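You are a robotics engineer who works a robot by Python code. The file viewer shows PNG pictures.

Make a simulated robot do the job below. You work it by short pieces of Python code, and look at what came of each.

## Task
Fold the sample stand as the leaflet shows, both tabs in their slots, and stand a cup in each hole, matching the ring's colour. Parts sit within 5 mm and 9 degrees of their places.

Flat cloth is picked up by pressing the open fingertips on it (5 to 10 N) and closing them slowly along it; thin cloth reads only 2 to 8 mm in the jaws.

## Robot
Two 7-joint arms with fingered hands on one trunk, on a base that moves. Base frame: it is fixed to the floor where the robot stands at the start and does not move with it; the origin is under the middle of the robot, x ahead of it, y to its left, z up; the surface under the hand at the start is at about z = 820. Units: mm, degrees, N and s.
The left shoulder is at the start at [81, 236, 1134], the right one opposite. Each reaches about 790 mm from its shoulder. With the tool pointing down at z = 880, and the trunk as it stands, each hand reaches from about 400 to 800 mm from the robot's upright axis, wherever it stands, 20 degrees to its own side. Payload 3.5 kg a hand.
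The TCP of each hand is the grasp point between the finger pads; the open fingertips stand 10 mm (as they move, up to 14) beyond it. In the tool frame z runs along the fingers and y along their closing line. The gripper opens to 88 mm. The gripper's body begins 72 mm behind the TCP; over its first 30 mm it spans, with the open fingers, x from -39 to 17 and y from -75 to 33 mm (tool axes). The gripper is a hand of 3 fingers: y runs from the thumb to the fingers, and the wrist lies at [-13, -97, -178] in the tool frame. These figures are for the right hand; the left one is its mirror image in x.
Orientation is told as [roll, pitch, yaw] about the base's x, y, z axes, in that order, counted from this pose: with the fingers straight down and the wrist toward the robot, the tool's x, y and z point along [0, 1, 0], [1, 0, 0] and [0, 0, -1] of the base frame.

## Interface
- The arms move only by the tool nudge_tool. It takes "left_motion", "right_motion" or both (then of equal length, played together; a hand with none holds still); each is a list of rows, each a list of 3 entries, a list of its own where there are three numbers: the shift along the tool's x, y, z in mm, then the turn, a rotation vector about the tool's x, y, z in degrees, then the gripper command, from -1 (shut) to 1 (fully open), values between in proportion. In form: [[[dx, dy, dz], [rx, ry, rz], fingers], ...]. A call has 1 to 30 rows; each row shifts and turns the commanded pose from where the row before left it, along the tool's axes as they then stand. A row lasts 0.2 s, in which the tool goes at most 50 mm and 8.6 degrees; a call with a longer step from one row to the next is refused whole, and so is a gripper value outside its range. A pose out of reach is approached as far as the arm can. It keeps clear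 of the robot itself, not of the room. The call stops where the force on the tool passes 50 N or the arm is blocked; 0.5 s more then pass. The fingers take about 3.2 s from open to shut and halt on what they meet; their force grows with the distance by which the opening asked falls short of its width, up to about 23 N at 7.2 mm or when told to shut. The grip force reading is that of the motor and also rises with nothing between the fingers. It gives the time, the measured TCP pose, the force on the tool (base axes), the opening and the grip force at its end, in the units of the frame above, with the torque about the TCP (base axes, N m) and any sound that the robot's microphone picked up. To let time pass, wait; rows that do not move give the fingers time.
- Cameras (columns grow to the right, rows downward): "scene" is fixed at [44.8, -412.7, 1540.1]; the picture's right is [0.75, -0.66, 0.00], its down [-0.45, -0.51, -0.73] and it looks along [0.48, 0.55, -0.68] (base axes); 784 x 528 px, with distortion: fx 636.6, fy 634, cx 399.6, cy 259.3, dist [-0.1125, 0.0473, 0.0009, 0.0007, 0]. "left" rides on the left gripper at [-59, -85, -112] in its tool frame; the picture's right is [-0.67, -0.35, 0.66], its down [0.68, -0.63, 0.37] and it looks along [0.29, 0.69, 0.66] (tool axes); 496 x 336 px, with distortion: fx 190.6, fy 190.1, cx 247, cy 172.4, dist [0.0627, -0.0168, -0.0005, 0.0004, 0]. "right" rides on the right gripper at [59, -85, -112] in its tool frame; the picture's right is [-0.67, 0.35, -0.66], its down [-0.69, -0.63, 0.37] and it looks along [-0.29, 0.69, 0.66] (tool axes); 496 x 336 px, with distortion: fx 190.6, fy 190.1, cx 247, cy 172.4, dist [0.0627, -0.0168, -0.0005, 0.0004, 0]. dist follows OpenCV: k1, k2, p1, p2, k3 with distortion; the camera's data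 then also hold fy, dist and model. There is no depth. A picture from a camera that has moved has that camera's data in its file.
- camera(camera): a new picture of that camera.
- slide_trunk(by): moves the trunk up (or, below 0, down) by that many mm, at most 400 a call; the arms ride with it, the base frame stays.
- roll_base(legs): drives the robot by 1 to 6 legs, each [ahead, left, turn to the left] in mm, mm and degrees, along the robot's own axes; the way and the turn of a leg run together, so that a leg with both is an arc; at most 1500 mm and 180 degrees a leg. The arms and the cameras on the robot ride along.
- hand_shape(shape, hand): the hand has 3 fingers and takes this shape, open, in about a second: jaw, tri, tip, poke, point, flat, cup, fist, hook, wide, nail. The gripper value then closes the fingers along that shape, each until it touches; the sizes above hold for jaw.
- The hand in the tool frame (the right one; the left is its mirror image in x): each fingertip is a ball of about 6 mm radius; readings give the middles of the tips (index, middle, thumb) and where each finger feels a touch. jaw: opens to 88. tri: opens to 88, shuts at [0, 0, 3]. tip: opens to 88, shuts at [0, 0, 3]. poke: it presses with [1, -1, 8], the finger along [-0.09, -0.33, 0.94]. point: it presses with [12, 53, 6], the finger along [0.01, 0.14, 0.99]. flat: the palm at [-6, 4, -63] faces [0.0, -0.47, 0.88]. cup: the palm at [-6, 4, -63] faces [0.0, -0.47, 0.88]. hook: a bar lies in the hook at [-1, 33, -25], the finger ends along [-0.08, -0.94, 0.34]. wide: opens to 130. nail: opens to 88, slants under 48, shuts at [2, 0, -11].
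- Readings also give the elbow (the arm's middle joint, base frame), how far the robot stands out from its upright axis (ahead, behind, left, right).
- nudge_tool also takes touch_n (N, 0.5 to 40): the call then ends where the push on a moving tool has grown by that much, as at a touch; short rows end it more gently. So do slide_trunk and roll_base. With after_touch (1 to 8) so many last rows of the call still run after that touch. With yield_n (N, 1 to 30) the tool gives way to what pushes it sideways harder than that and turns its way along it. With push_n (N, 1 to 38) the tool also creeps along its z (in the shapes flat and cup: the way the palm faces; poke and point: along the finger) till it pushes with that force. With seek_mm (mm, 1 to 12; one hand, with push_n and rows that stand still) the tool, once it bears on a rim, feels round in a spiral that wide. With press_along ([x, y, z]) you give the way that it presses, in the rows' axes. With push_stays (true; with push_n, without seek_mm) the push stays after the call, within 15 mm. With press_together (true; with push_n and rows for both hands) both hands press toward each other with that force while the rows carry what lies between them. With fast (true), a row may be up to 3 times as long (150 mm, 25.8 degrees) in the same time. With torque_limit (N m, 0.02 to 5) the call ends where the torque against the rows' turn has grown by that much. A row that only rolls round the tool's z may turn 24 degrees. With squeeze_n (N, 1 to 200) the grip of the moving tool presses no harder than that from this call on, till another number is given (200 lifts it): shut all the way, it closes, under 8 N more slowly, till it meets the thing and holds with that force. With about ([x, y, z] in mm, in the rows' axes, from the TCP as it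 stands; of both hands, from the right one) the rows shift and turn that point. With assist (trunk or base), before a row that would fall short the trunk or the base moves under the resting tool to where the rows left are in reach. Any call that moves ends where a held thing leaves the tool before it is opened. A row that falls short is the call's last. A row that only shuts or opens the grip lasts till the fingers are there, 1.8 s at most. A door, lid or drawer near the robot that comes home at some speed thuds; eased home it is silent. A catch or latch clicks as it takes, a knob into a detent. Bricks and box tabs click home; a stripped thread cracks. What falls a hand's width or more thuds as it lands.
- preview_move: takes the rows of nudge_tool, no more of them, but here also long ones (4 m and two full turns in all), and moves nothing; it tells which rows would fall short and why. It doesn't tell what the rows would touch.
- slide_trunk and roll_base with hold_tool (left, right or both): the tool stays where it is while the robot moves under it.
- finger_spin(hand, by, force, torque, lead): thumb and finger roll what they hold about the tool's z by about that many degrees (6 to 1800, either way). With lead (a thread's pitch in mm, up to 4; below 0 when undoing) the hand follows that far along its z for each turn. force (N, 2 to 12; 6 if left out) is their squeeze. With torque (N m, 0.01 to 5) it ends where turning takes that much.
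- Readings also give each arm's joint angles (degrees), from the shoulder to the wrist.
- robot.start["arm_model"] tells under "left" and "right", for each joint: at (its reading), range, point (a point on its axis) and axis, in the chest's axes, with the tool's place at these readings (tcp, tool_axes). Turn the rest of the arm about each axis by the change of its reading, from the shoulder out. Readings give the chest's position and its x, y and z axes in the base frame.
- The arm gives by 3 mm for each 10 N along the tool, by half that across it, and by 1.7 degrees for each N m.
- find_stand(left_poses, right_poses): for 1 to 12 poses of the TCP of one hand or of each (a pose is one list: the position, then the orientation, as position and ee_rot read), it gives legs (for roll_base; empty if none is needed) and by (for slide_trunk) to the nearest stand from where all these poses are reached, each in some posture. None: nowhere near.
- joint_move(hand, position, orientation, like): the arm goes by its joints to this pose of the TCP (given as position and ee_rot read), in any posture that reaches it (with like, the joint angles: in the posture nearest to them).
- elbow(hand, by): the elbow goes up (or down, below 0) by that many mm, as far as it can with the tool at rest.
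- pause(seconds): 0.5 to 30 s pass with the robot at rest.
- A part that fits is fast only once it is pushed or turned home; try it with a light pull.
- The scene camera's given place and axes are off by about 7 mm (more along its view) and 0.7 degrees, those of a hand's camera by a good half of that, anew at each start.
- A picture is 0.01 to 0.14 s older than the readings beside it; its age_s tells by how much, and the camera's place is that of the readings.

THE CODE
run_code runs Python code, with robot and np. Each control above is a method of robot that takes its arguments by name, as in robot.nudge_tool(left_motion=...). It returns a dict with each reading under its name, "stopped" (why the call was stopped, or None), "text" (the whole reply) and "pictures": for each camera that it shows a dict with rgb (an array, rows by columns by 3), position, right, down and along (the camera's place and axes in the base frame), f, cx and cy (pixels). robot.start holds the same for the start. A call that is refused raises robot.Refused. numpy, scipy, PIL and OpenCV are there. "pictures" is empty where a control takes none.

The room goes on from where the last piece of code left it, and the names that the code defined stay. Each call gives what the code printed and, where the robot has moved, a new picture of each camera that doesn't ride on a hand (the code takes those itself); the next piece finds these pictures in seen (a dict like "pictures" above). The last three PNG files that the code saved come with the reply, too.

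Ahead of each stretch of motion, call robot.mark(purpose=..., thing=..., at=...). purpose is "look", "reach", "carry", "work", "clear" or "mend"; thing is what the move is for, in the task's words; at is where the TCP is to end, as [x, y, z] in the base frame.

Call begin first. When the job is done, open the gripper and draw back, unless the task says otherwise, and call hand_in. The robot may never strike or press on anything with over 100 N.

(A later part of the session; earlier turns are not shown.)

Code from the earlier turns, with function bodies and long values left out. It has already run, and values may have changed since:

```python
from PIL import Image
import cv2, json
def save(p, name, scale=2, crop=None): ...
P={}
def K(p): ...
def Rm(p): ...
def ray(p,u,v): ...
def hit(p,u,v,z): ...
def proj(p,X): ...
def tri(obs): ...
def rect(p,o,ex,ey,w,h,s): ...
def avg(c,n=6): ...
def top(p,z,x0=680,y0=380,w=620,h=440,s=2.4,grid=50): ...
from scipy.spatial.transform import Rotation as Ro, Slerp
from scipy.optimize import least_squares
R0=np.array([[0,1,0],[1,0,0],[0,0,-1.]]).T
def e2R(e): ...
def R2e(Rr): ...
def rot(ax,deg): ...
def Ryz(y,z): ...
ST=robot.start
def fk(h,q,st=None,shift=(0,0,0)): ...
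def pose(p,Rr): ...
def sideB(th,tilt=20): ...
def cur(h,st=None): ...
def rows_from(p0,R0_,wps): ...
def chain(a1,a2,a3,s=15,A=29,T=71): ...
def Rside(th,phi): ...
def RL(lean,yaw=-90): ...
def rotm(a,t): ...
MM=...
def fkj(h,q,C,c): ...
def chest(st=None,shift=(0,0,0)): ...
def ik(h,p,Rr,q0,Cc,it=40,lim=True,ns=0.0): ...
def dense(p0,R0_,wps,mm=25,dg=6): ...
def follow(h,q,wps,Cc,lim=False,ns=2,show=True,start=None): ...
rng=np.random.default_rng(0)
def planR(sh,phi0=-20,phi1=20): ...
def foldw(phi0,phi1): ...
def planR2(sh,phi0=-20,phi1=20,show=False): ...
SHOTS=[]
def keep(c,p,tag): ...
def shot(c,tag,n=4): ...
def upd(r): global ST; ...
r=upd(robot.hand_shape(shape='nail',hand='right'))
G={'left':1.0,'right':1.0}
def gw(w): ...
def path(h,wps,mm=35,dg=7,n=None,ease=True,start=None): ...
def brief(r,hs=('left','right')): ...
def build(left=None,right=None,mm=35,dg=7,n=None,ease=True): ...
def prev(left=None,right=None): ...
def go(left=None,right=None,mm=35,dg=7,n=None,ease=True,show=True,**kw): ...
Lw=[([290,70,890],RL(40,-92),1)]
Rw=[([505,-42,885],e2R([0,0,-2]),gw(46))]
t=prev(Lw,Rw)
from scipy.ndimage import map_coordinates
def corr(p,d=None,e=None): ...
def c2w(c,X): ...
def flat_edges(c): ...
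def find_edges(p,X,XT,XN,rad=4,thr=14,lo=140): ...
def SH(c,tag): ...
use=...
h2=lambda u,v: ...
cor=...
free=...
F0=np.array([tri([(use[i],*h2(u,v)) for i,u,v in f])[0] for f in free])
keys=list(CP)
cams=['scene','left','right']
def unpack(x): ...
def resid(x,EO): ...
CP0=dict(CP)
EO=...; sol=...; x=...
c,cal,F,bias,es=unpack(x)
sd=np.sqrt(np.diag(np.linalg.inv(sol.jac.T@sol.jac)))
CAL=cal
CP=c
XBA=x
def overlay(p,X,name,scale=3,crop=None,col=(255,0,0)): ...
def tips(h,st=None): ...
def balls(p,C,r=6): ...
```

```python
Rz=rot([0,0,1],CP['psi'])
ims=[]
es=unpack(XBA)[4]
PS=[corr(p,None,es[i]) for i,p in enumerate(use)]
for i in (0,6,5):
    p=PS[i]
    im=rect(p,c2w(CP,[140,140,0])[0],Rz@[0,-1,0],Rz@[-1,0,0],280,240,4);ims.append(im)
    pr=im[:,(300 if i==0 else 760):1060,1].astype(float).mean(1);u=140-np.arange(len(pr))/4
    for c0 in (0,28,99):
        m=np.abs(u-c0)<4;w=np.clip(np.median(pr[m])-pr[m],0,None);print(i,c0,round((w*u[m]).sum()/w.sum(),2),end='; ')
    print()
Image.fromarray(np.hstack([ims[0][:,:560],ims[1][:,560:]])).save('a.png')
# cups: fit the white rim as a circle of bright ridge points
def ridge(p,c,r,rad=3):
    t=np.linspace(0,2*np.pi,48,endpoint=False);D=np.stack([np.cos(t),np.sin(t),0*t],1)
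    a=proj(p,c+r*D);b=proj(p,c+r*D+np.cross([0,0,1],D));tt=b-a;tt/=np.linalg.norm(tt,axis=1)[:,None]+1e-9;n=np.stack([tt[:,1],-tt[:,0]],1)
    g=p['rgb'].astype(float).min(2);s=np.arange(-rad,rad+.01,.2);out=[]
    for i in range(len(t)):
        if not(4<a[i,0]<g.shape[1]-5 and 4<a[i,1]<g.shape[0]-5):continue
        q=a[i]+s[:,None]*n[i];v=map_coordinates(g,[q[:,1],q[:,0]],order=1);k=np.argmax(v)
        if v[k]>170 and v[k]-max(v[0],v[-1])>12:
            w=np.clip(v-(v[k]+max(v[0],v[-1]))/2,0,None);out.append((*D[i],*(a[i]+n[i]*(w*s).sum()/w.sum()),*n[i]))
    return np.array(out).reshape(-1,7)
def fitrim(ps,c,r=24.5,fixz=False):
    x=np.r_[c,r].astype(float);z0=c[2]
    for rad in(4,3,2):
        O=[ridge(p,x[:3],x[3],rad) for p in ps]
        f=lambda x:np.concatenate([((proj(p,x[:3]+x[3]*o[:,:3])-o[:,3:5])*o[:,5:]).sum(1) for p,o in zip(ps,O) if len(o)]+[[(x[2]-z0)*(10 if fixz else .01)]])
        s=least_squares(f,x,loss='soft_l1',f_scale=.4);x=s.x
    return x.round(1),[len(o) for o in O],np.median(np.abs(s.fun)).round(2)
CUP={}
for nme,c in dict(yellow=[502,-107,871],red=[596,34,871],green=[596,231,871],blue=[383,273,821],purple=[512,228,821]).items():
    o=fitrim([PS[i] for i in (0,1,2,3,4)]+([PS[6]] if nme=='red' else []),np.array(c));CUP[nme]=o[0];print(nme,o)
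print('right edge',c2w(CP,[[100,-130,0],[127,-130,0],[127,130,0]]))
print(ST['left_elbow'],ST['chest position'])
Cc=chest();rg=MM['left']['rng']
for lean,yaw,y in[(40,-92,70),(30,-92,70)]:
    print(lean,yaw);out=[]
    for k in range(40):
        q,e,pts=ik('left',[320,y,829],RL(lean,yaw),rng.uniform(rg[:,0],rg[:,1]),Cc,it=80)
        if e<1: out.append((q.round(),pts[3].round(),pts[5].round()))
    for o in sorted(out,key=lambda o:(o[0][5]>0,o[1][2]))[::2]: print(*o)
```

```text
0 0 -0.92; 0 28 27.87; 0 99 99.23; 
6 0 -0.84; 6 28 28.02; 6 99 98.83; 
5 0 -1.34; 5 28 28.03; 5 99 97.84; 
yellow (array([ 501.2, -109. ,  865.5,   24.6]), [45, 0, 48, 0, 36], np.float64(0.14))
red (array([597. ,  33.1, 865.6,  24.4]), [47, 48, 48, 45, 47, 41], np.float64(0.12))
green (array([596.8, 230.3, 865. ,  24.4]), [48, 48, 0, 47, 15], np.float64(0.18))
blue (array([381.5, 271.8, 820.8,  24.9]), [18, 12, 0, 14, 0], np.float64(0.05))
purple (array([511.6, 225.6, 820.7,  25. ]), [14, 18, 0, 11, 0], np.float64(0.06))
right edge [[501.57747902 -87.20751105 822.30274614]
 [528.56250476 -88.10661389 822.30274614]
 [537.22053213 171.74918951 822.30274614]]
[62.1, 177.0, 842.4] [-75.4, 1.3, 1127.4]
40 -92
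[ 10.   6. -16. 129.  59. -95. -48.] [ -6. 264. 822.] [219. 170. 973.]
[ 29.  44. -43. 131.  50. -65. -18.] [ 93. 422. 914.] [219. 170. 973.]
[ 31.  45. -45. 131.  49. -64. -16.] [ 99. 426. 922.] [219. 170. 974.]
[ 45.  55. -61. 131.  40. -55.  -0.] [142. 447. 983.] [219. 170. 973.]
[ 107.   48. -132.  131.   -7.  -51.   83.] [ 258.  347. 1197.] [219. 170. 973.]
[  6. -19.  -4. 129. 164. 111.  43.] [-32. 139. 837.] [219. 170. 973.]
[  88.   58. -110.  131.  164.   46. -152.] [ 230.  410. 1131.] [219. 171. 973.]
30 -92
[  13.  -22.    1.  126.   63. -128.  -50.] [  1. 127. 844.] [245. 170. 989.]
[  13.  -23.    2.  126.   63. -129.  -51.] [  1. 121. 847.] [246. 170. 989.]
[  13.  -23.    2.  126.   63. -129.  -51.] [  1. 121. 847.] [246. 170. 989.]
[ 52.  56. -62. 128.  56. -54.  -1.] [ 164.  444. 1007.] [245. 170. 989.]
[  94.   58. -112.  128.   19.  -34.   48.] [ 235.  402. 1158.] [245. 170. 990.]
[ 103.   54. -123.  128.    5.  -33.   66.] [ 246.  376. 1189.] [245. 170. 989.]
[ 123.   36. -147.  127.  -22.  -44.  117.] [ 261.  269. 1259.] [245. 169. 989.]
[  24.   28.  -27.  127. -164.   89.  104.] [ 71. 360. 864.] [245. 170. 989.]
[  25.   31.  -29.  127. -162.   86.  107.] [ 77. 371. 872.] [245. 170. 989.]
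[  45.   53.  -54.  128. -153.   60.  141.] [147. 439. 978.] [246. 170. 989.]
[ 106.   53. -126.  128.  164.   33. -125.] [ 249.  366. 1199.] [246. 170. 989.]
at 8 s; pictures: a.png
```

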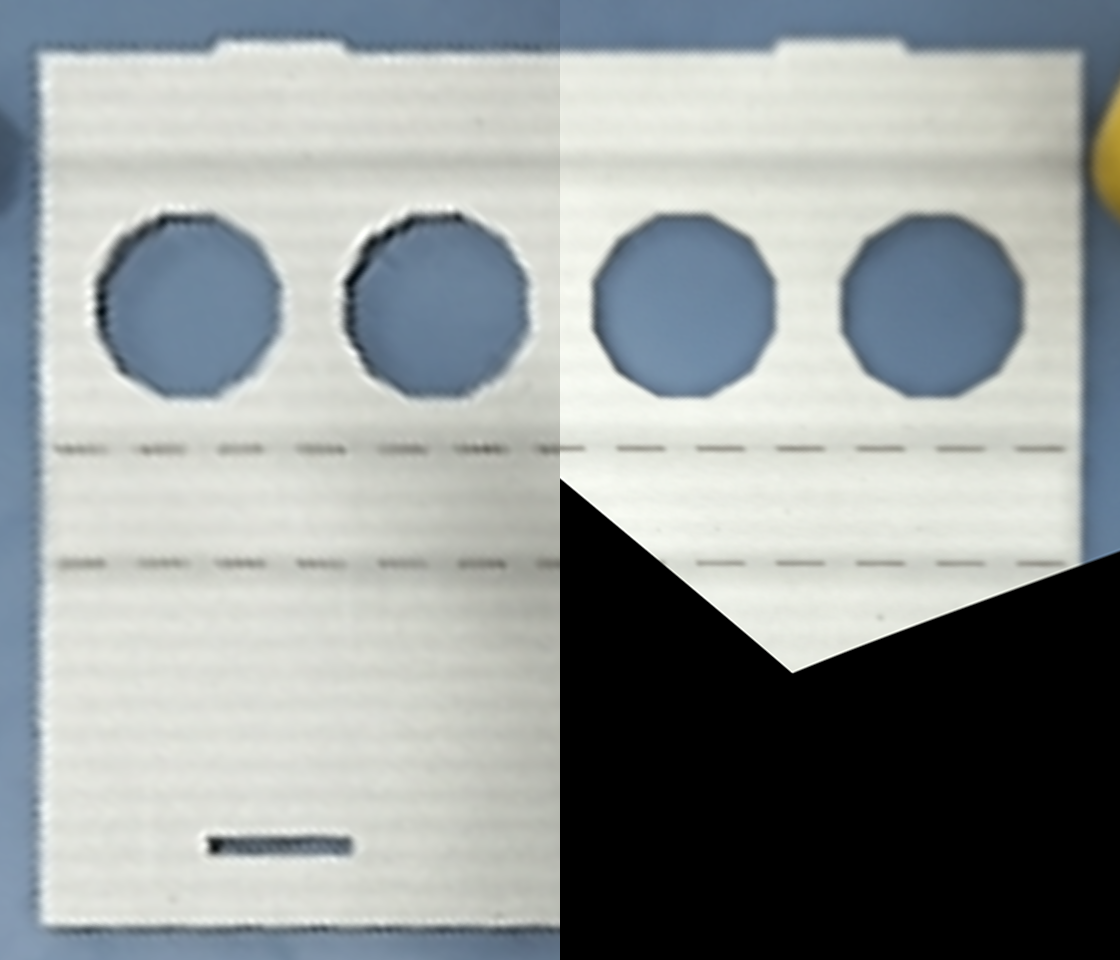

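```python
q0=np.array(ST['left_joint angles'])
tgt=c2w(CP,[-95,20,0])[0];tgt[2]=885
qb,e,pts=ik('left',tgt,RL(38,-92),[52,58,-65,131,40,-55,0],Cc);print(tgt,qb.round(),e,pts[3].round())
for s in np.linspace(0,1,6):
    p,Rr,pts,_=fkj('left',q0+(qb-q0)*s,*Cc);print(p.round(),R2e(Rr).round(),(p+Rr@[0,-50,0]).round(),(p+Rr@[0,50,0]).round(),pts[3].round())
```

```text
[311.68064226  69.20281913 885.        ] [ 56.  60. -62. 138.  50. -60.   8.] 7.913659502327945e-05 [ 169.  453. 1033.]
[313. 118. 947.] [ 31.  -6. -70.] [296. 165. 942.] [330.  71. 952.] [ 63. 180. 842.]
[320.  71. 976.] [ 38.  -8. -78.] [310. 119. 969.] [331.  22. 982.] [102. 241. 851.]
[315.  34. 977.] [ 42.  -7. -85.] [311.  83. 971.] [320. -16. 983.] [137. 301. 878.]
[309.  18. 954.] [ 43.  -4. -90.] [309.  68. 950.] [309. -32. 958.] [163. 357. 919.]
[307.  30. 919.] [ 41.  -2. -92.] [309.  80. 918.] [305. -20. 921.] [174. 409. 973.]
[312.  69. 885.] [ 38.  -0. -92.] [313. 119. 885.] [310.  19. 885.] [ 169.  453. 1033.]
at 8 s; pictures: none, as the robot has not moved
```

```python
robot.mark(purpose='reach',thing='sample stand (front strip of the base)',at=[float(v) for v in tgt])
r=upd(robot.joint_move(hand='left',position=[float(v) for v in tgt],orientation=[float(v) for v in R2e(RL(38,-92))],like=[float(v) for v in qb]));brief(r);print(r['left_elbow'])
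for cn in cams:
    p=corr(shot(cn,'hover2'));overlay(p,np.vstack([flat_edges(CP)[0],balls(p,tips('left')),balls(p,tips('right'))]),cn+'.png',3,(200,180,600,460) if cn=='scene' else None) if cn!='right' else None
```

```text
left [312.6, 69.5, 885.9] [38.0, -0.2, -91.8] F [-0.2, -0.1, 0.0] T [-0.01, -0.02, 0.04] w 87.9 gf 0.2 
   tips [[-1.0, 49.1, 1.3], [8.1, -3.5, -40.6], [-0.4, -49.8, 0.4]] q [55.5, 60.5, -61.2, 139.1, 50.1, -60.9, 9.2]
right [492.1, -68.9, 940.9] [0.0, 0.2, -1.5] F [-0.8, -0.3, 0.1] T [0.03, 0.01, -0.03] w 55.7 gf 0.1 
   tips [[0.7, 33.7, -5.2], [-7.1, -3.2, -39.2], [1.1, -34.3, -6.9]] q [99.7, 46.2, -86.0, 96.3, -144.2, 82.2, -121.5]
t 9.7 stopped None {}
[167.1, 452.9, 1035.7]
at 10 s; pictures: scene, scene.png, left.png
```

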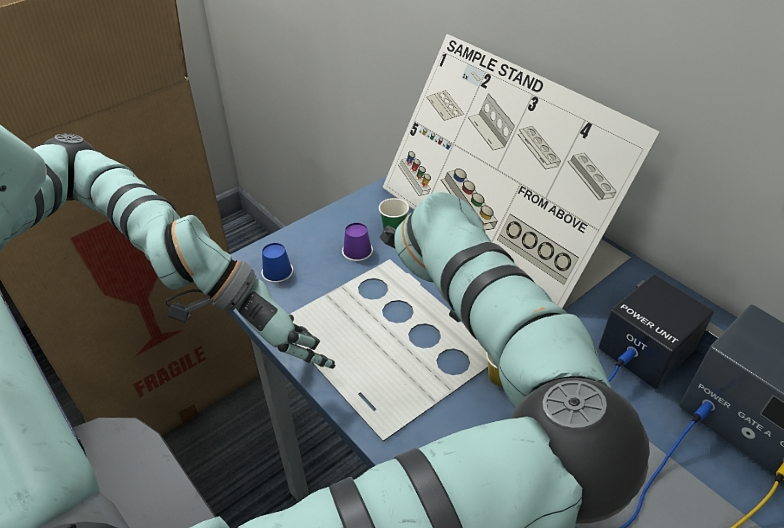

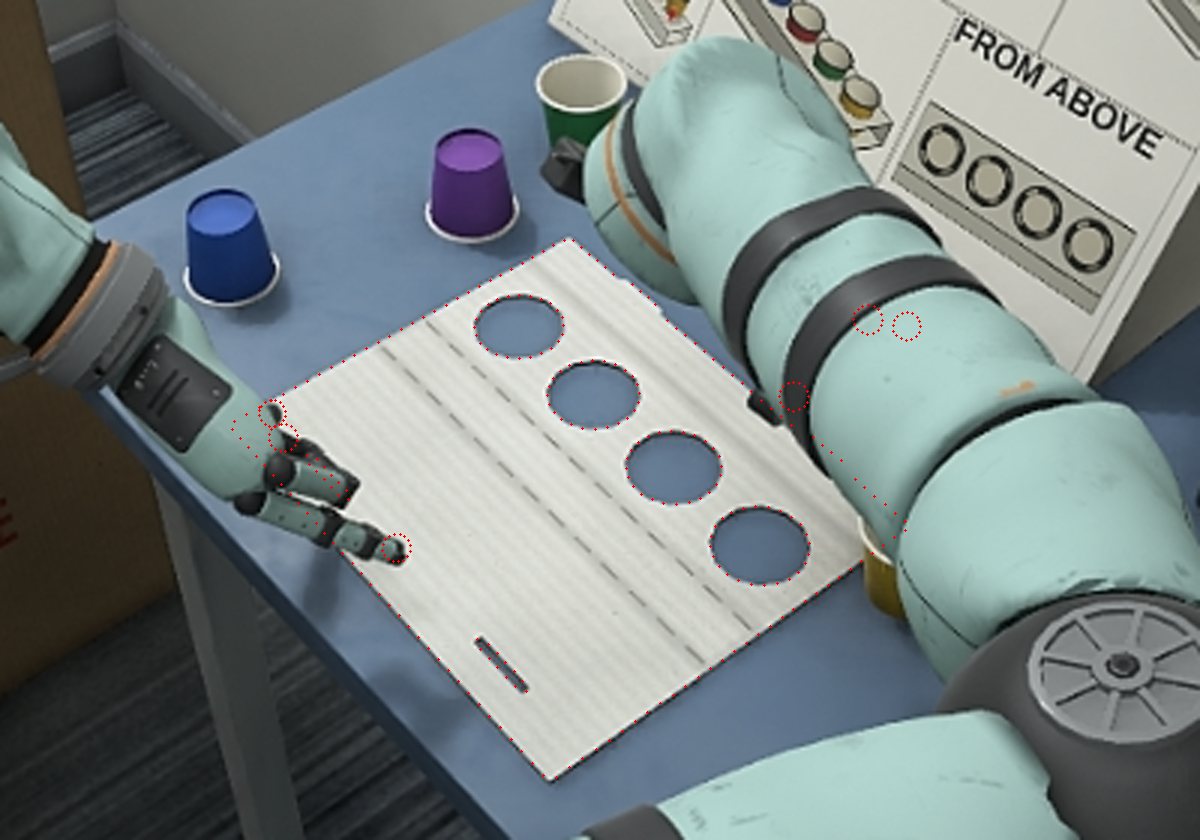

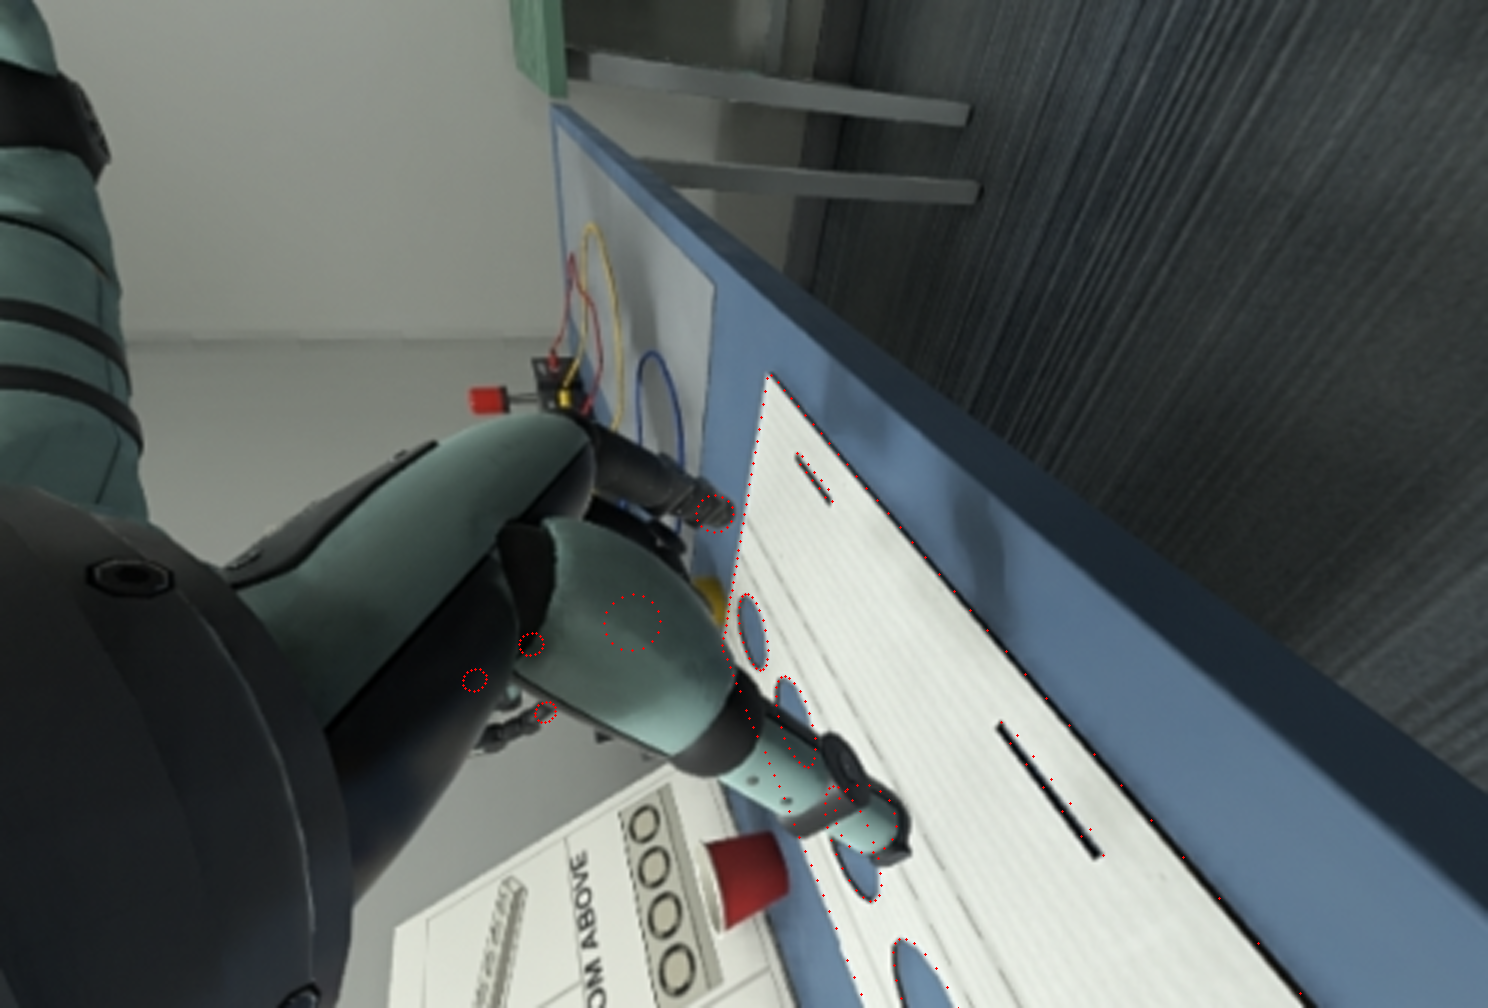

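```python
use.append(SH('left','hover2'))
h3=lambda u,v,ox=0,oy=0:((u+.5)/3-.5+ox,(v+.5)/3-.5+oy)
FT=[(7,tips('left',use[7]['st'])[0],h3(716,513),.8),(7,tips('left',use[7]['st'])[2],h3(872,825),2.),(6,tips('right',use[6]['st'])[0],h3(786,530),.8),(6,tips('right',use[6]['st'])[2],h3(688,740),1.5),
    (0,tips('left',use[7]['st'])[0],h3(394,551,200,180),.8),(0,tips('left',use[5]['st'])[0],h3(355,357,200,180),.8)]
def resid2(x,EO):
    c,cal,F,bias,es=unpack(x);r=list(resid(x,EO))
    for i,X,uv,s in FT: r+=list((proj(corr(use[i],cal[use[i]['cam']]),X)[0]-uv)/s)
    if ZT: r.append((c['zt']-ZT)/0.4)
    return np.array(r)
ZT=None
def runBA():
    global XBA,CAL,CP,PS
    x=np.r_[XBA,np.zeros(6*(len(use)-len(unpack(XBA)[4])))]
    for rad in (3,1.5):
        c,cal,F,bias,es=unpack(x)
        EO=[find_edges(corr(p,cal[p['cam']],es[i]),*flat_edges(c),rad=rad) for i,p in enumerate(use)]
        sol=least_squares(resid2,x,args=(EO,),loss='soft_l1',f_scale=1.5,max_nfev=12);x=sol.x
    c,cal,F,bias,es=unpack(x);sd=np.sqrt(np.diag(np.linalg.inv(sol.jac.T@sol.jac)))
    print(' '.join('%s=%.2f(%.2f)'%(k,c[k],sd[i]) for i,k in enumerate(keys)));print({k:v.round(2) for k,v in cal.items()},es[-2:].round(2))
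    CAL=cal;CP=c;XBA=x;PS=[corr(p,None,es[i]) for i,p in enumerate(use)]
runBA()
def RLh(lean=38):
    Rr=RL(lean,-90+CP['psi']);d=Rr@(np.array(ST['left_fingertips'][0])-ST['left_fingertips'][2]);d/=np.linalg.norm(d)
    w=rot([0,0,1],CP['psi'])@[0,-1,0];return Ro.from_rotvec(np.cross(d,w)).as_matrix()@Rr
RH=RLh();mid=(np.array(ST['left_fingertips'][0])+ST['left_fingertips'][2])/2
LH=c2w(CP,[-85.5,0,6])[0]-RH@mid;print(LH,R2e(RH))
def prevx(**k): return robot.preview_move(**{h+'_motion':v for h,v in build(**k).items()})['text']
print(prevx(left=[(LH+[0,0,10],RH),(LH,RH),(LH+[0,12,0],RH)],mm=15))
```

```text
x0=406.24(1.39) y0=46.32(0.46) psi=-1.76(0.10) zt=823.17(0.77) W=129.82(0.21) Lb=91.28(1.30) Lf=126.74(1.30) Lt=129.72(1.30) vt=69.89(0.20) wt=16.00(3.00) uh=63.59(1.29) pitch=61.85(0.10) r=23.84(0.08) s0=-73.23(1.30) s1=-69.01(1.30) ws=17.73(0.15)
{'scene': array([ 0.18,  0.09,  0.33,  2.51,  2.16, -0.85]), 'left': array([ 0.3 , -0.31, -0.12, -3.95, -0.75, -1.3 ]), 'right': array([ 0.23,  0.02,  0.42, -1.69, -1.45,  1.79])} [[-0.02  0.04 -0.03  0.01 -0.16 -0.43]
 [ 0.01 -0.    0.01  0.38 -0.04 -0.11]]
[320.80200344  48.60441083 830.2781647 ] [ 38.00025678  -0.62483216 -91.80514147]
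every row is in reach
left fingertips at the last pose, as now bent (base frame): [[319.0, 12.0, 828.0], [302.0, 64.0, 866.0], [322.0, 110.0, 828.0]]
at 10 s; pictures: scene
```

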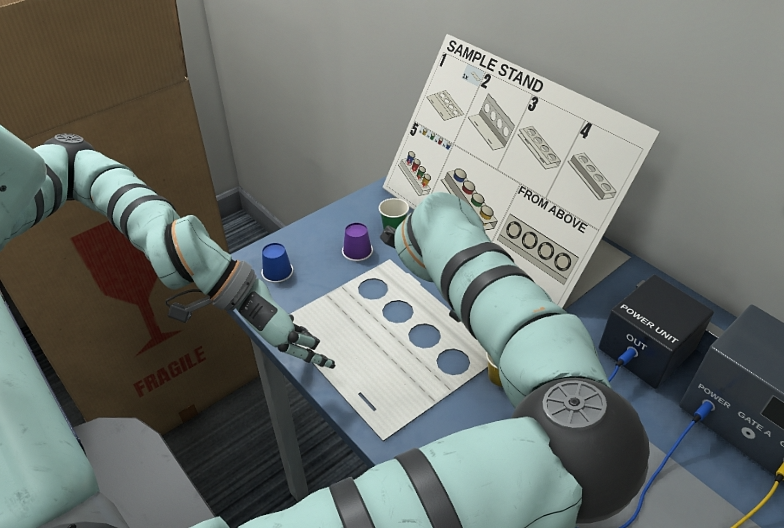

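```python
robot.mark(purpose='reach',thing='sample stand (front strip of the base)',at=[float(v) for v in LH])
go(left=[(LH+[0,0,7],RH)],mm=18)
r=go(left=[(LH+[0,0,-4],RH)],mm=1.2,ease=False,touch_n=3)
print(r['text']);print(tips('left'))
for cn in ['scene','left']:
    p=corr(shot(cn,'touch'));overlay(p,np.vstack([flat_edges(CP)[0],balls(p,tips('left'))]),cn+'.png',3,(200,220,560,460) if cn=='scene' else (150,80,496,336))
```

```text
left [318.7, 48.0, 836.5] [37.9, -0.2, -92.0] F [-0.4, 0.4, -0.4] T [0.0, -0.03, -0.02] w 87.9 gf 0.0 
   tips [[-1.0, 49.1, 1.3], [8.1, -3.5, -40.6], [-0.4, -49.8, 0.4]] q [51.1, 52.8, -64.5, 131.6, 41.7, -58.8, 6.7]
t 10.9 stopped None {"left joints allow a turn about the tool's z of": [300.0, -100.0]}
left [322.1, 49.0, 828.9] [38.0, -0.8, -91.8] F [0.0, 0.0, 1.8] T [0.05, 0.0, -0.01] w 82.5 gf 0.0 
   tips [[0.7, 49.1, 1.7], [8.1, -3.5, -40.6], [0.6, -51.7, 0.5]] q [50.1, 52.6, -64.6, 130.4, 40.3, -56.6, 5.6]
t 13.4 stopped stopped in row 9 (left hand): the force on the tool changed by as much as was asked; the commanded pose now lies on the row's line, as far along as the tool got {'left_touch': [None, None, [-2.9, -52.6, 5.0]], "left joints allow a turn about the tool's z of": [300.0, -100.0], 'stopped in row 9 (left hand)': "the force on the tool changed by as much as was asked; the commanded pose now lies on the row's line, as far along as the tool got"}
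t: 13.4
left_position: [322.1, 49.0, 828.9]
left_ee_rot: [38.0, -0.8, -91.8]
left_force: [0.0, 0.0, 1.8]
left_ft_torque: [0.05, 0.0, -0.01]
left_width: 82.5
left_gripper_force: 0.0
left_shape: tip
left_fingertips: [[0.7, 49.1, 1.7], [8.1, -3.5, -40.6], [0.6, -51.7, 0.5]]
left_touch: [-, -, [-2.9, -52.6, 5.0]]
left_joint angles: [50.1, 52.6, -64.6, 130.4, 40.3, -56.6, 5.6]
left_elbow: [161.7, 432.6, 988.2]
right_position: [492.0, -68.9, 941.3]
right_ee_rot: [0.0, 0.2, -1.5]
right_force: [-0.8, -0.2, 0.0]
right_ft_torque: [-0.01, -0.01, -0.01]
right_width: 55.7
right_gripper_force: 0.1
right_shape: nail
right_fingertips: [[0.7, 33.7, -5.2], [-7.1, -3.2, -39.2], [1.1, -34.3, -6.9]]
right_joint angles: [99.7, 46.1, -85.9, 96.3, -144.2, 82.2, -121.5]
right_elbow: [264.9, -332.1, 1174.5]
left joints allow a turn about the tool's z of: [300.0, -100.0]
trunk travel left (down, up): [-205.0, 250.0]
robot x, y, heading: [-97.5, 0.2, 0.2]
stands out: [648.0, 238.0, 496.0, 401.0]
chest position: [-75.3, 0.5, 1127.3]
chest axes: [[0.9858, -0.0001, -0.1681], [0.0, 1.0, -0.0004], [0.1681, 0.0004, 0.9858]]
stopped in row 9 (left hand): the force on the tool changed by as much as was asked; the commanded pose now lies on the row's line, as far along as the tool got
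[[322.15492697  -0.13387063 828.67697638]
 [303.62236061  53.59864742 865.82762224]
 [324.50401915 100.64458832 828.15354918]]
at 13 s; pictures: scene, scene.png, left.png
```

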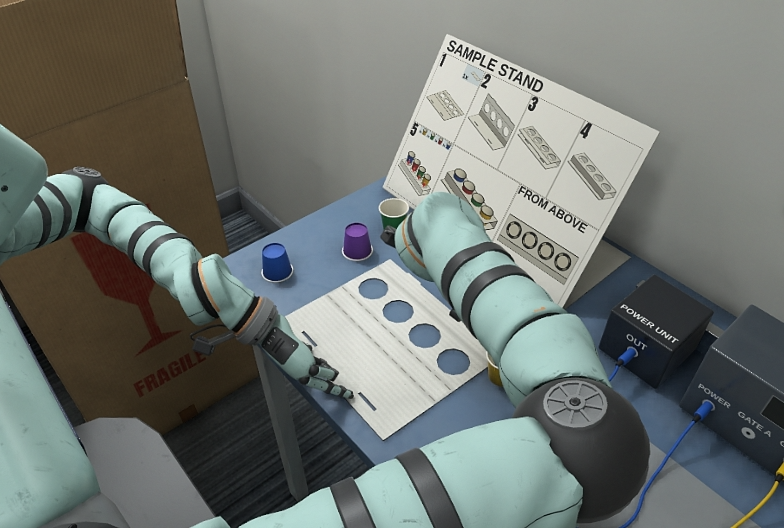

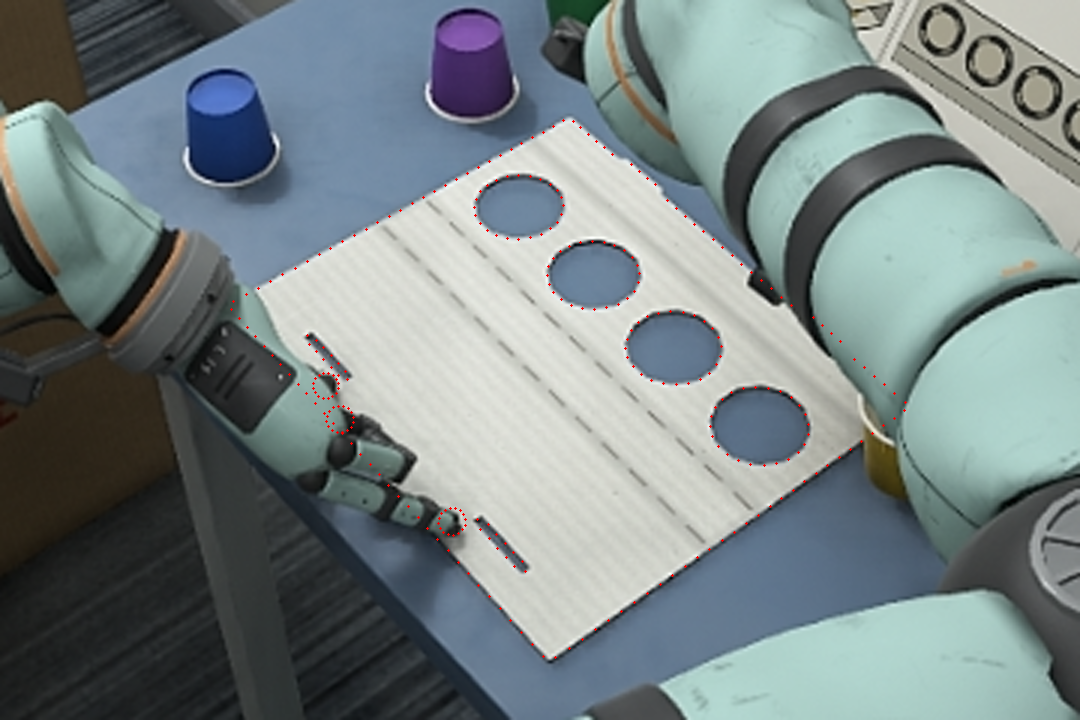

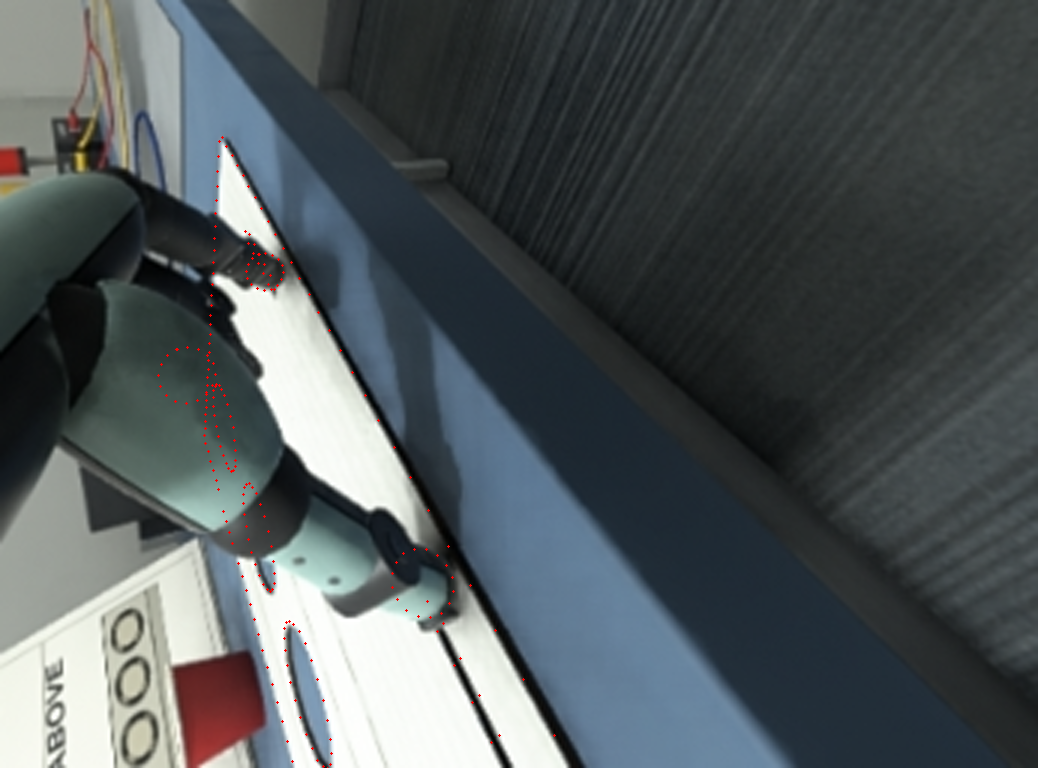

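```python
def down(h): return [float(v) for v in cur(h)[1].T@[0,0,-1]]
p,Rr=cur('left')
robot.mark(purpose='work',thing='sample stand (slide the card clear of the yellow cup and hold it)',at=[float(v) for v in p+[-2,12,0]])
rows=rows_from(p,Rr,[(p+d,Rr,1) for d in np.array([[0,0,0],[-.5,0,0],[-1,0,0],[-1.5,1.5,0],[-2,4.5,0],[-2,7.5,0],[-2,10.5,0],[-2,13,0],[-2,13,0],[-2,13,0]])])
r=upd(robot.nudge_tool(left_motion=rows,push_n=6,press_along=down('left'),push_stays=True));brief(r,['left']);print(tips('left'))
def fitflat(ps,c0):
    c=dict(c0);x=np.array([c['x0'],c['y0'],c['psi']])
    mk=lambda x:{**c,'x0':x[0],'y0':x[1],'psi':x[2]}
    for rad in(7,4,2):
        EO=[find_edges(p,*flat_edges(mk(x)),rad=rad) for p in ps]
        def f(x):
            X=flat_edges(mk(x))[0];return np.concatenate([((proj(p,X[e[:,0].astype(int)])-e[:,1:3])*e[:,3:]).sum(1) for p,e in zip(ps,EO)])
        x=least_squares(f,x,loss='soft_l1',f_scale=.5).x
    print('card',x.round(2));return mk(x)
ps=[corr(shot(cn,'slid')) for cn in cams]
C1=fitflat([ps[0],ps[2]],{**CP,'y0':CP['y0']+8})
for cn,p in zip(cams,ps): overlay(p,np.vstack([flat_edges(C1)[0],balls(p,tips('left'))]),cn+'.png',3 if cn=='scene' else 2,(200,220,560,460) if cn=='scene' else None)
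```

```text
left [319.6, 60.9, 830.7] [38.1, -0.3, -92.0] F [2.1, -1.6, 9.1] T [0.44, -0.04, -0.13] w 78.2 gf 0.2 
   tips [[-0.4, 49.7, 2.6], [8.1, -3.5, -40.6], [0.9, -45.8, 0.0]] q [49.5, 55.3, -64.4, 131.6, 40.5, -55.2, 4.6]
t 15.9 stopped None {'left_mean force': [0.81, -1.35, 7.41], 'left_still pressing with': 6, 'left_touch': [None, None, [-3.3, -51.8, 6.0]], 'right_mean force': [-0.12, 0.1, -0.1], "left joints allow a turn about the tool's z of": [300.0, -100.0]}
[[319.15383354  11.17395524 828.66741343]
 [301.06279305  65.2429929  867.62872014]
 [321.90628659 106.6496611  831.01551753]]
card [405.85  48.81  -1.82]
at 21 s; pictures: scene, scene.png, left.png, right.png
```

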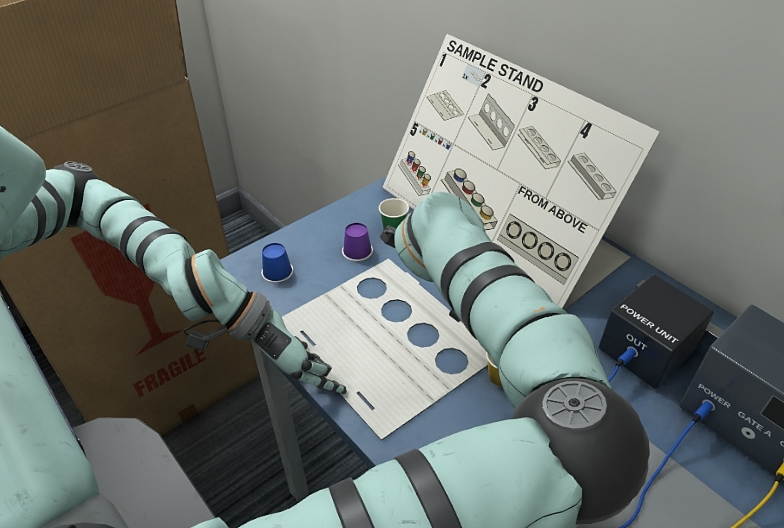

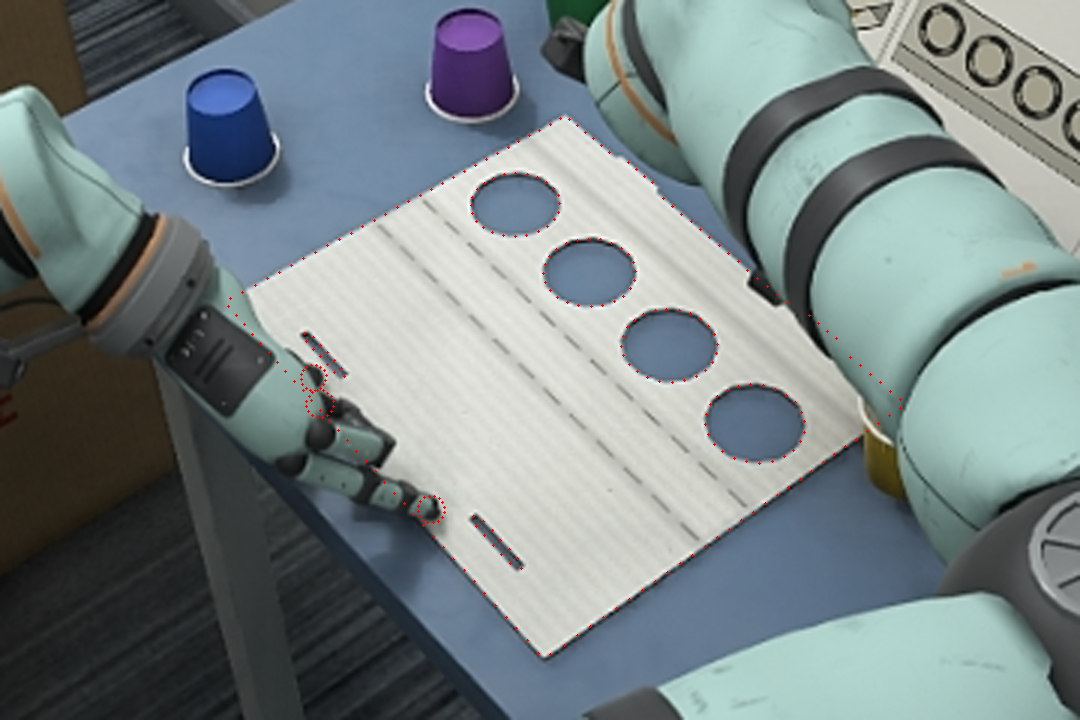

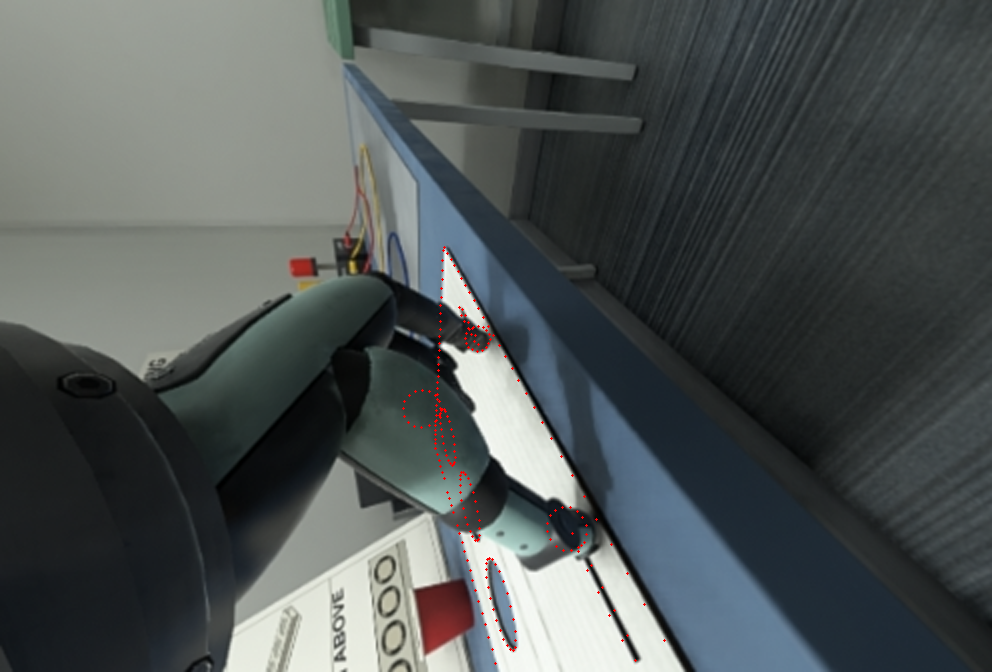

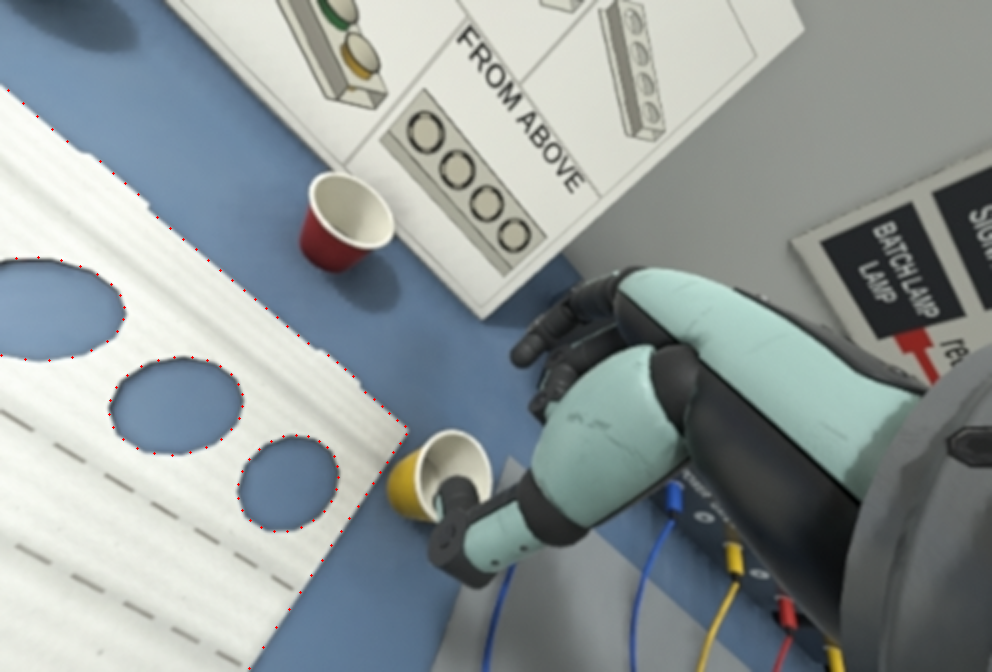

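```python
CMD={}
def cmd(h): return CMD.get(h) or cur(h)
def build(left=None,right=None,mm=35,dg=7,n=None,ease=True):
    global LASTP
    W={h:w for h,w in(('left',left),('right',right)) if w}
    n=max(len(path(h,w,mm,dg,n,ease,cmd(h))) for h,w in W.items())
    LASTP={h:path(h,w,mm,dg,n,ease,cmd(h)) for h,w in W.items()}
    return {h:rows_from(*cmd(h),LASTP[h]) for h in W}
def short(r): return r['stopped'] or any('out of reach' in k for k in r)
def go(left=None,right=None,mm=35,dg=7,n=None,ease=True,show=True,check=True,hold=0,**kw):
    rows=build(left,right,mm,dg,n,ease);LP=LASTP
    for h in rows: rows[h]+=[[[0,0,0],[0,0,0],rows[h][-1][2]]]*hold;LP[h]+=[LP[h][-1]]*hold
    N=len(next(iter(rows.values())))
    if check:
        t=robot.preview_move(**{h+'_motion':v[:30] for h,v in rows.items()})['text']
        if 'every row' not in t: raise RuntimeError(t)
    for i in range(0,N,30):
        r=upd(robot.nudge_tool(**{h+'_motion':v[i:i+30] for h,v in rows.items()},**kw))
        for h,v in rows.items():
            G[h]=v[i:i+30][-1][2]
            CMD[h]=None if (short(r) or 'push_n' in kw or 'yield_n' in kw) else LP[h][i:i+30][-1][:2]
        if short(r): break
    if show: brief(r,list(rows))
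    return r
def RF(yaw=-50,pitch=6): return rot([0,0,1],yaw)@rot([0,1,0],pitch)@R0
print(ST['left_position'])
r=robot.camera(camera='scene');print([k for k in r])
if 'left_position' in r: upd(r);brief(r,['left'])
p,Rr=cur('left')
w=[(p+[-4,0,14],Rr,1),([273,108,850],RF(),1)]
print(prevx(left=w+[([273,108,820],RF(),1),([273,120,818],RF(),1)],mm=15))
```

```text
[319.6, 60.9, 830.7]
['stopped', 'text', 'taken', 'pictures']
every row is in reach
left fingertips at the last pose, as now bent (base frame): [[305.0, 82.0, 808.0], [280.0, 125.0, 855.0], [244.0, 156.0, 819.0]]
at 23 s; pictures: scene
```

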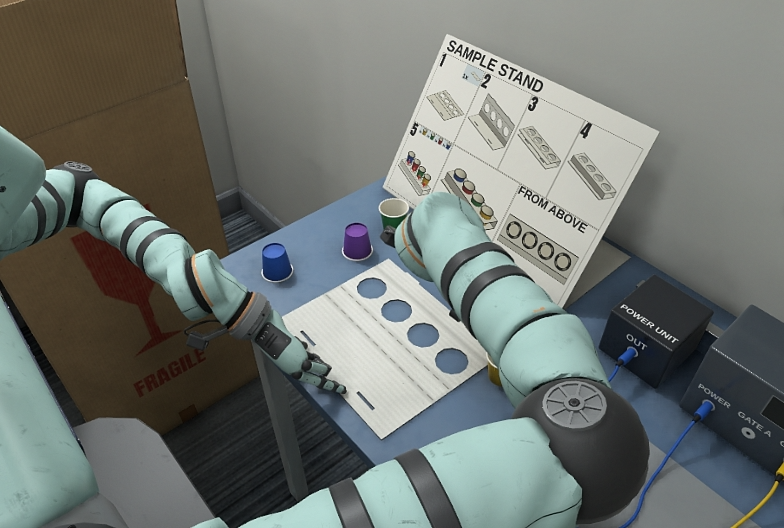

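```python
robot.mark(purpose='mend',thing='sample stand (new hold on the front strip)',at=[273,108,850])
go(left=w,mm=15)
r=upd(robot.hand_shape(shape='flat',hand='left'));brief(r,['left']);print(tips('left'),r['left_elbow'])
ps=[corr(shot(cn,'flat')) for cn in cams]
C1=fitflat([ps[0],ps[2]],C1)
for cn,p in zip(cams[:2],ps): overlay(p,np.vstack([flat_edges(C1)[0],balls(p,tips('left'))]),cn+'.png',3 if cn=='scene' else 2,(160,220,560,460) if cn=='scene' else None)
```

```text
left [272.1, 109.9, 846.9] [-0.4, 5.9, -50.1] F [-0.1, -0.5, 0.5] T [-0.03, 0.0, 0.0] w 88.1 gf 0.0 
   tips [[-0.4, 49.7, 2.6], [8.1, -3.5, -40.6], [-0.1, -50.1, 1.6]] q [52.1, 60.2, -55.6, 136.0, 74.0, -80.5, 57.1]
t 26.7 stopped None {"left joints allow a turn about the tool's z of": [290.0, -60.0]}
left [272.5, 109.4, 847.5] [-0.4, 5.9, -50.1] F [-0.5, -0.2, -0.4] T [-0.02, 0.0, 0.01] w 80.6 gf 0.0 
   tips [[-9.1, 77.5, -18.5], [8.6, 87.0, -12.8], [-39.3, 43.9, -38.2]] q [52.2, 60.1, -55.7, 136.0, 74.1, -80.6, 57.1]
t 27.6 stopped None {}
[[316.29103974  43.0415792  857.99832501]
 [335.51652074  47.57920193 851.22921428]
 [273.1030004   47.82858879 881.25703945]] [156.5, 458.6, 1023.4]
card [405.73  48.79  -1.81]
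at 28 s; pictures: scene, scene.png, left.png
```

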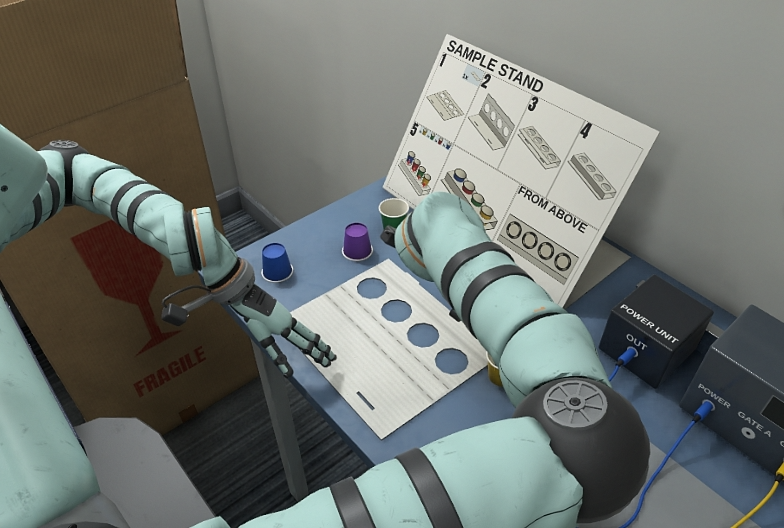

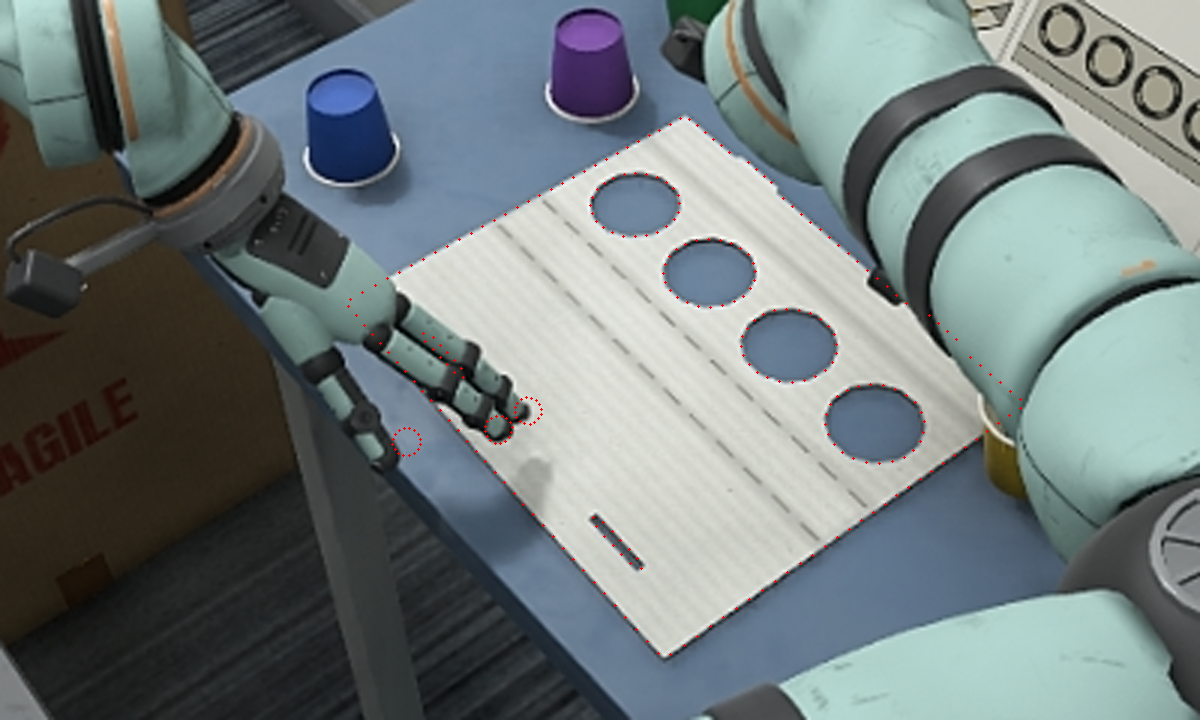

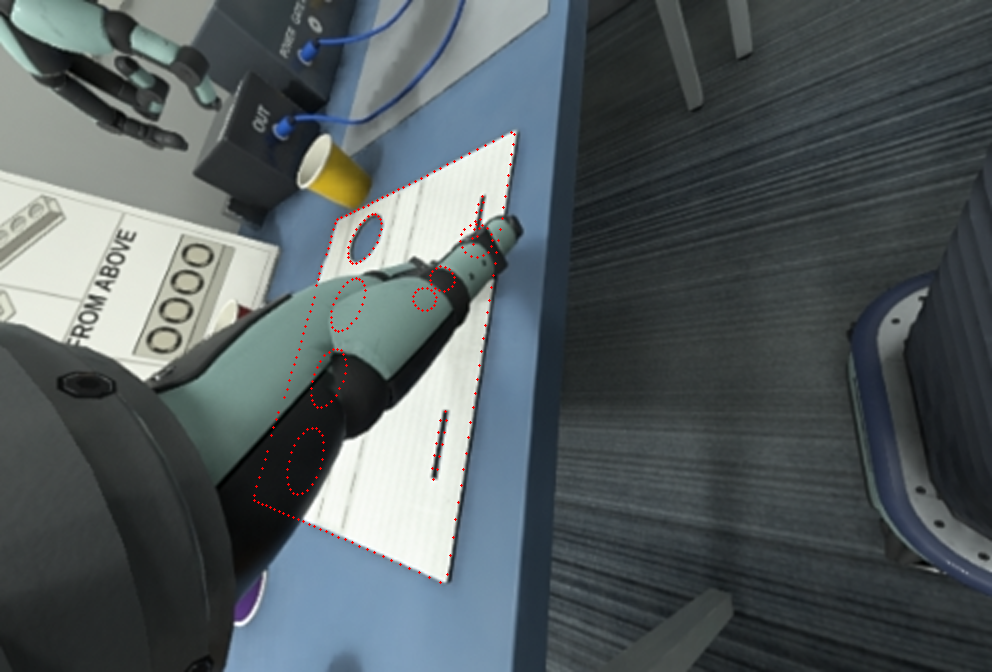

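```python
RH=RF()
LH=c2w(C1,[-84,0,6])[0]-RH@ST['left_fingertips'][1]
robot.mark(purpose='reach',thing='sample stand (front strip of the base)',at=[float(v) for v in LH])
go(left=[(LH+[0,0,7],RH)],mm=12)
err=c2w(C1,[-84,0,13])[0]-tips('left')[1];print(err)
LH=LH+[err[0],err[1],0]
r=go(left=[(LH+[0,0,2],RH),(LH+[0,0,-6],RH)],mm=2,ease=False,touch_n=3)
print(tips('left'))
```

```text
left [258.6, 114.2, 829.1] [-0.4, 5.9, -50.1] F [0.0, -0.2, -0.2] T [0.0, 0.03, -0.01] w 80.6 gf 0.0 
   tips [[-8.6, 80.6, -20.4], [8.7, 85.7, -13.1], [-33.7, 47.8, -40.9]] q [48.3, 60.4, -56.7, 137.3, 69.4, -79.3, 56.9]
t 29.2 stopped None {"left joints allow a turn about the tool's z of": [290.0, -50.0]}
[ 0.88791676 -1.96993257  2.91308732]
left [260.2, 108.3, 818.9] [-0.5, 5.5, -49.9] F [0.1, -0.4, 0.5] T [-0.02, -0.01, -0.03] w 80.6 gf 0.0 
   tips [[-8.6, 80.6, -20.4], [8.7, 89.4, -17.4], [-33.7, 47.8, -40.9]] q [47.1, 59.0, -57.3, 136.1, 67.0, -78.5, 56.2]
t 31.3 stopped stopped in row 7 (left hand): the force on the tool changed by as much as was asked; the commanded pose now lies on the row's line, as far along as the tool got {"left joints allow a turn about the tool's z of": [290.0, -60.0], 'stopped in row 7 (left hand)': "the force on the tool changed by as much as was asked; the commanded pose now lies on the row's line, as far along as the tool got"}
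[[306.69946082  40.00552687 831.5548443 ]
 [325.35974131  44.66226298 827.57505275]
 [267.88658805  47.40883658 855.32145771]]
at 31 s; pictures: scene
```

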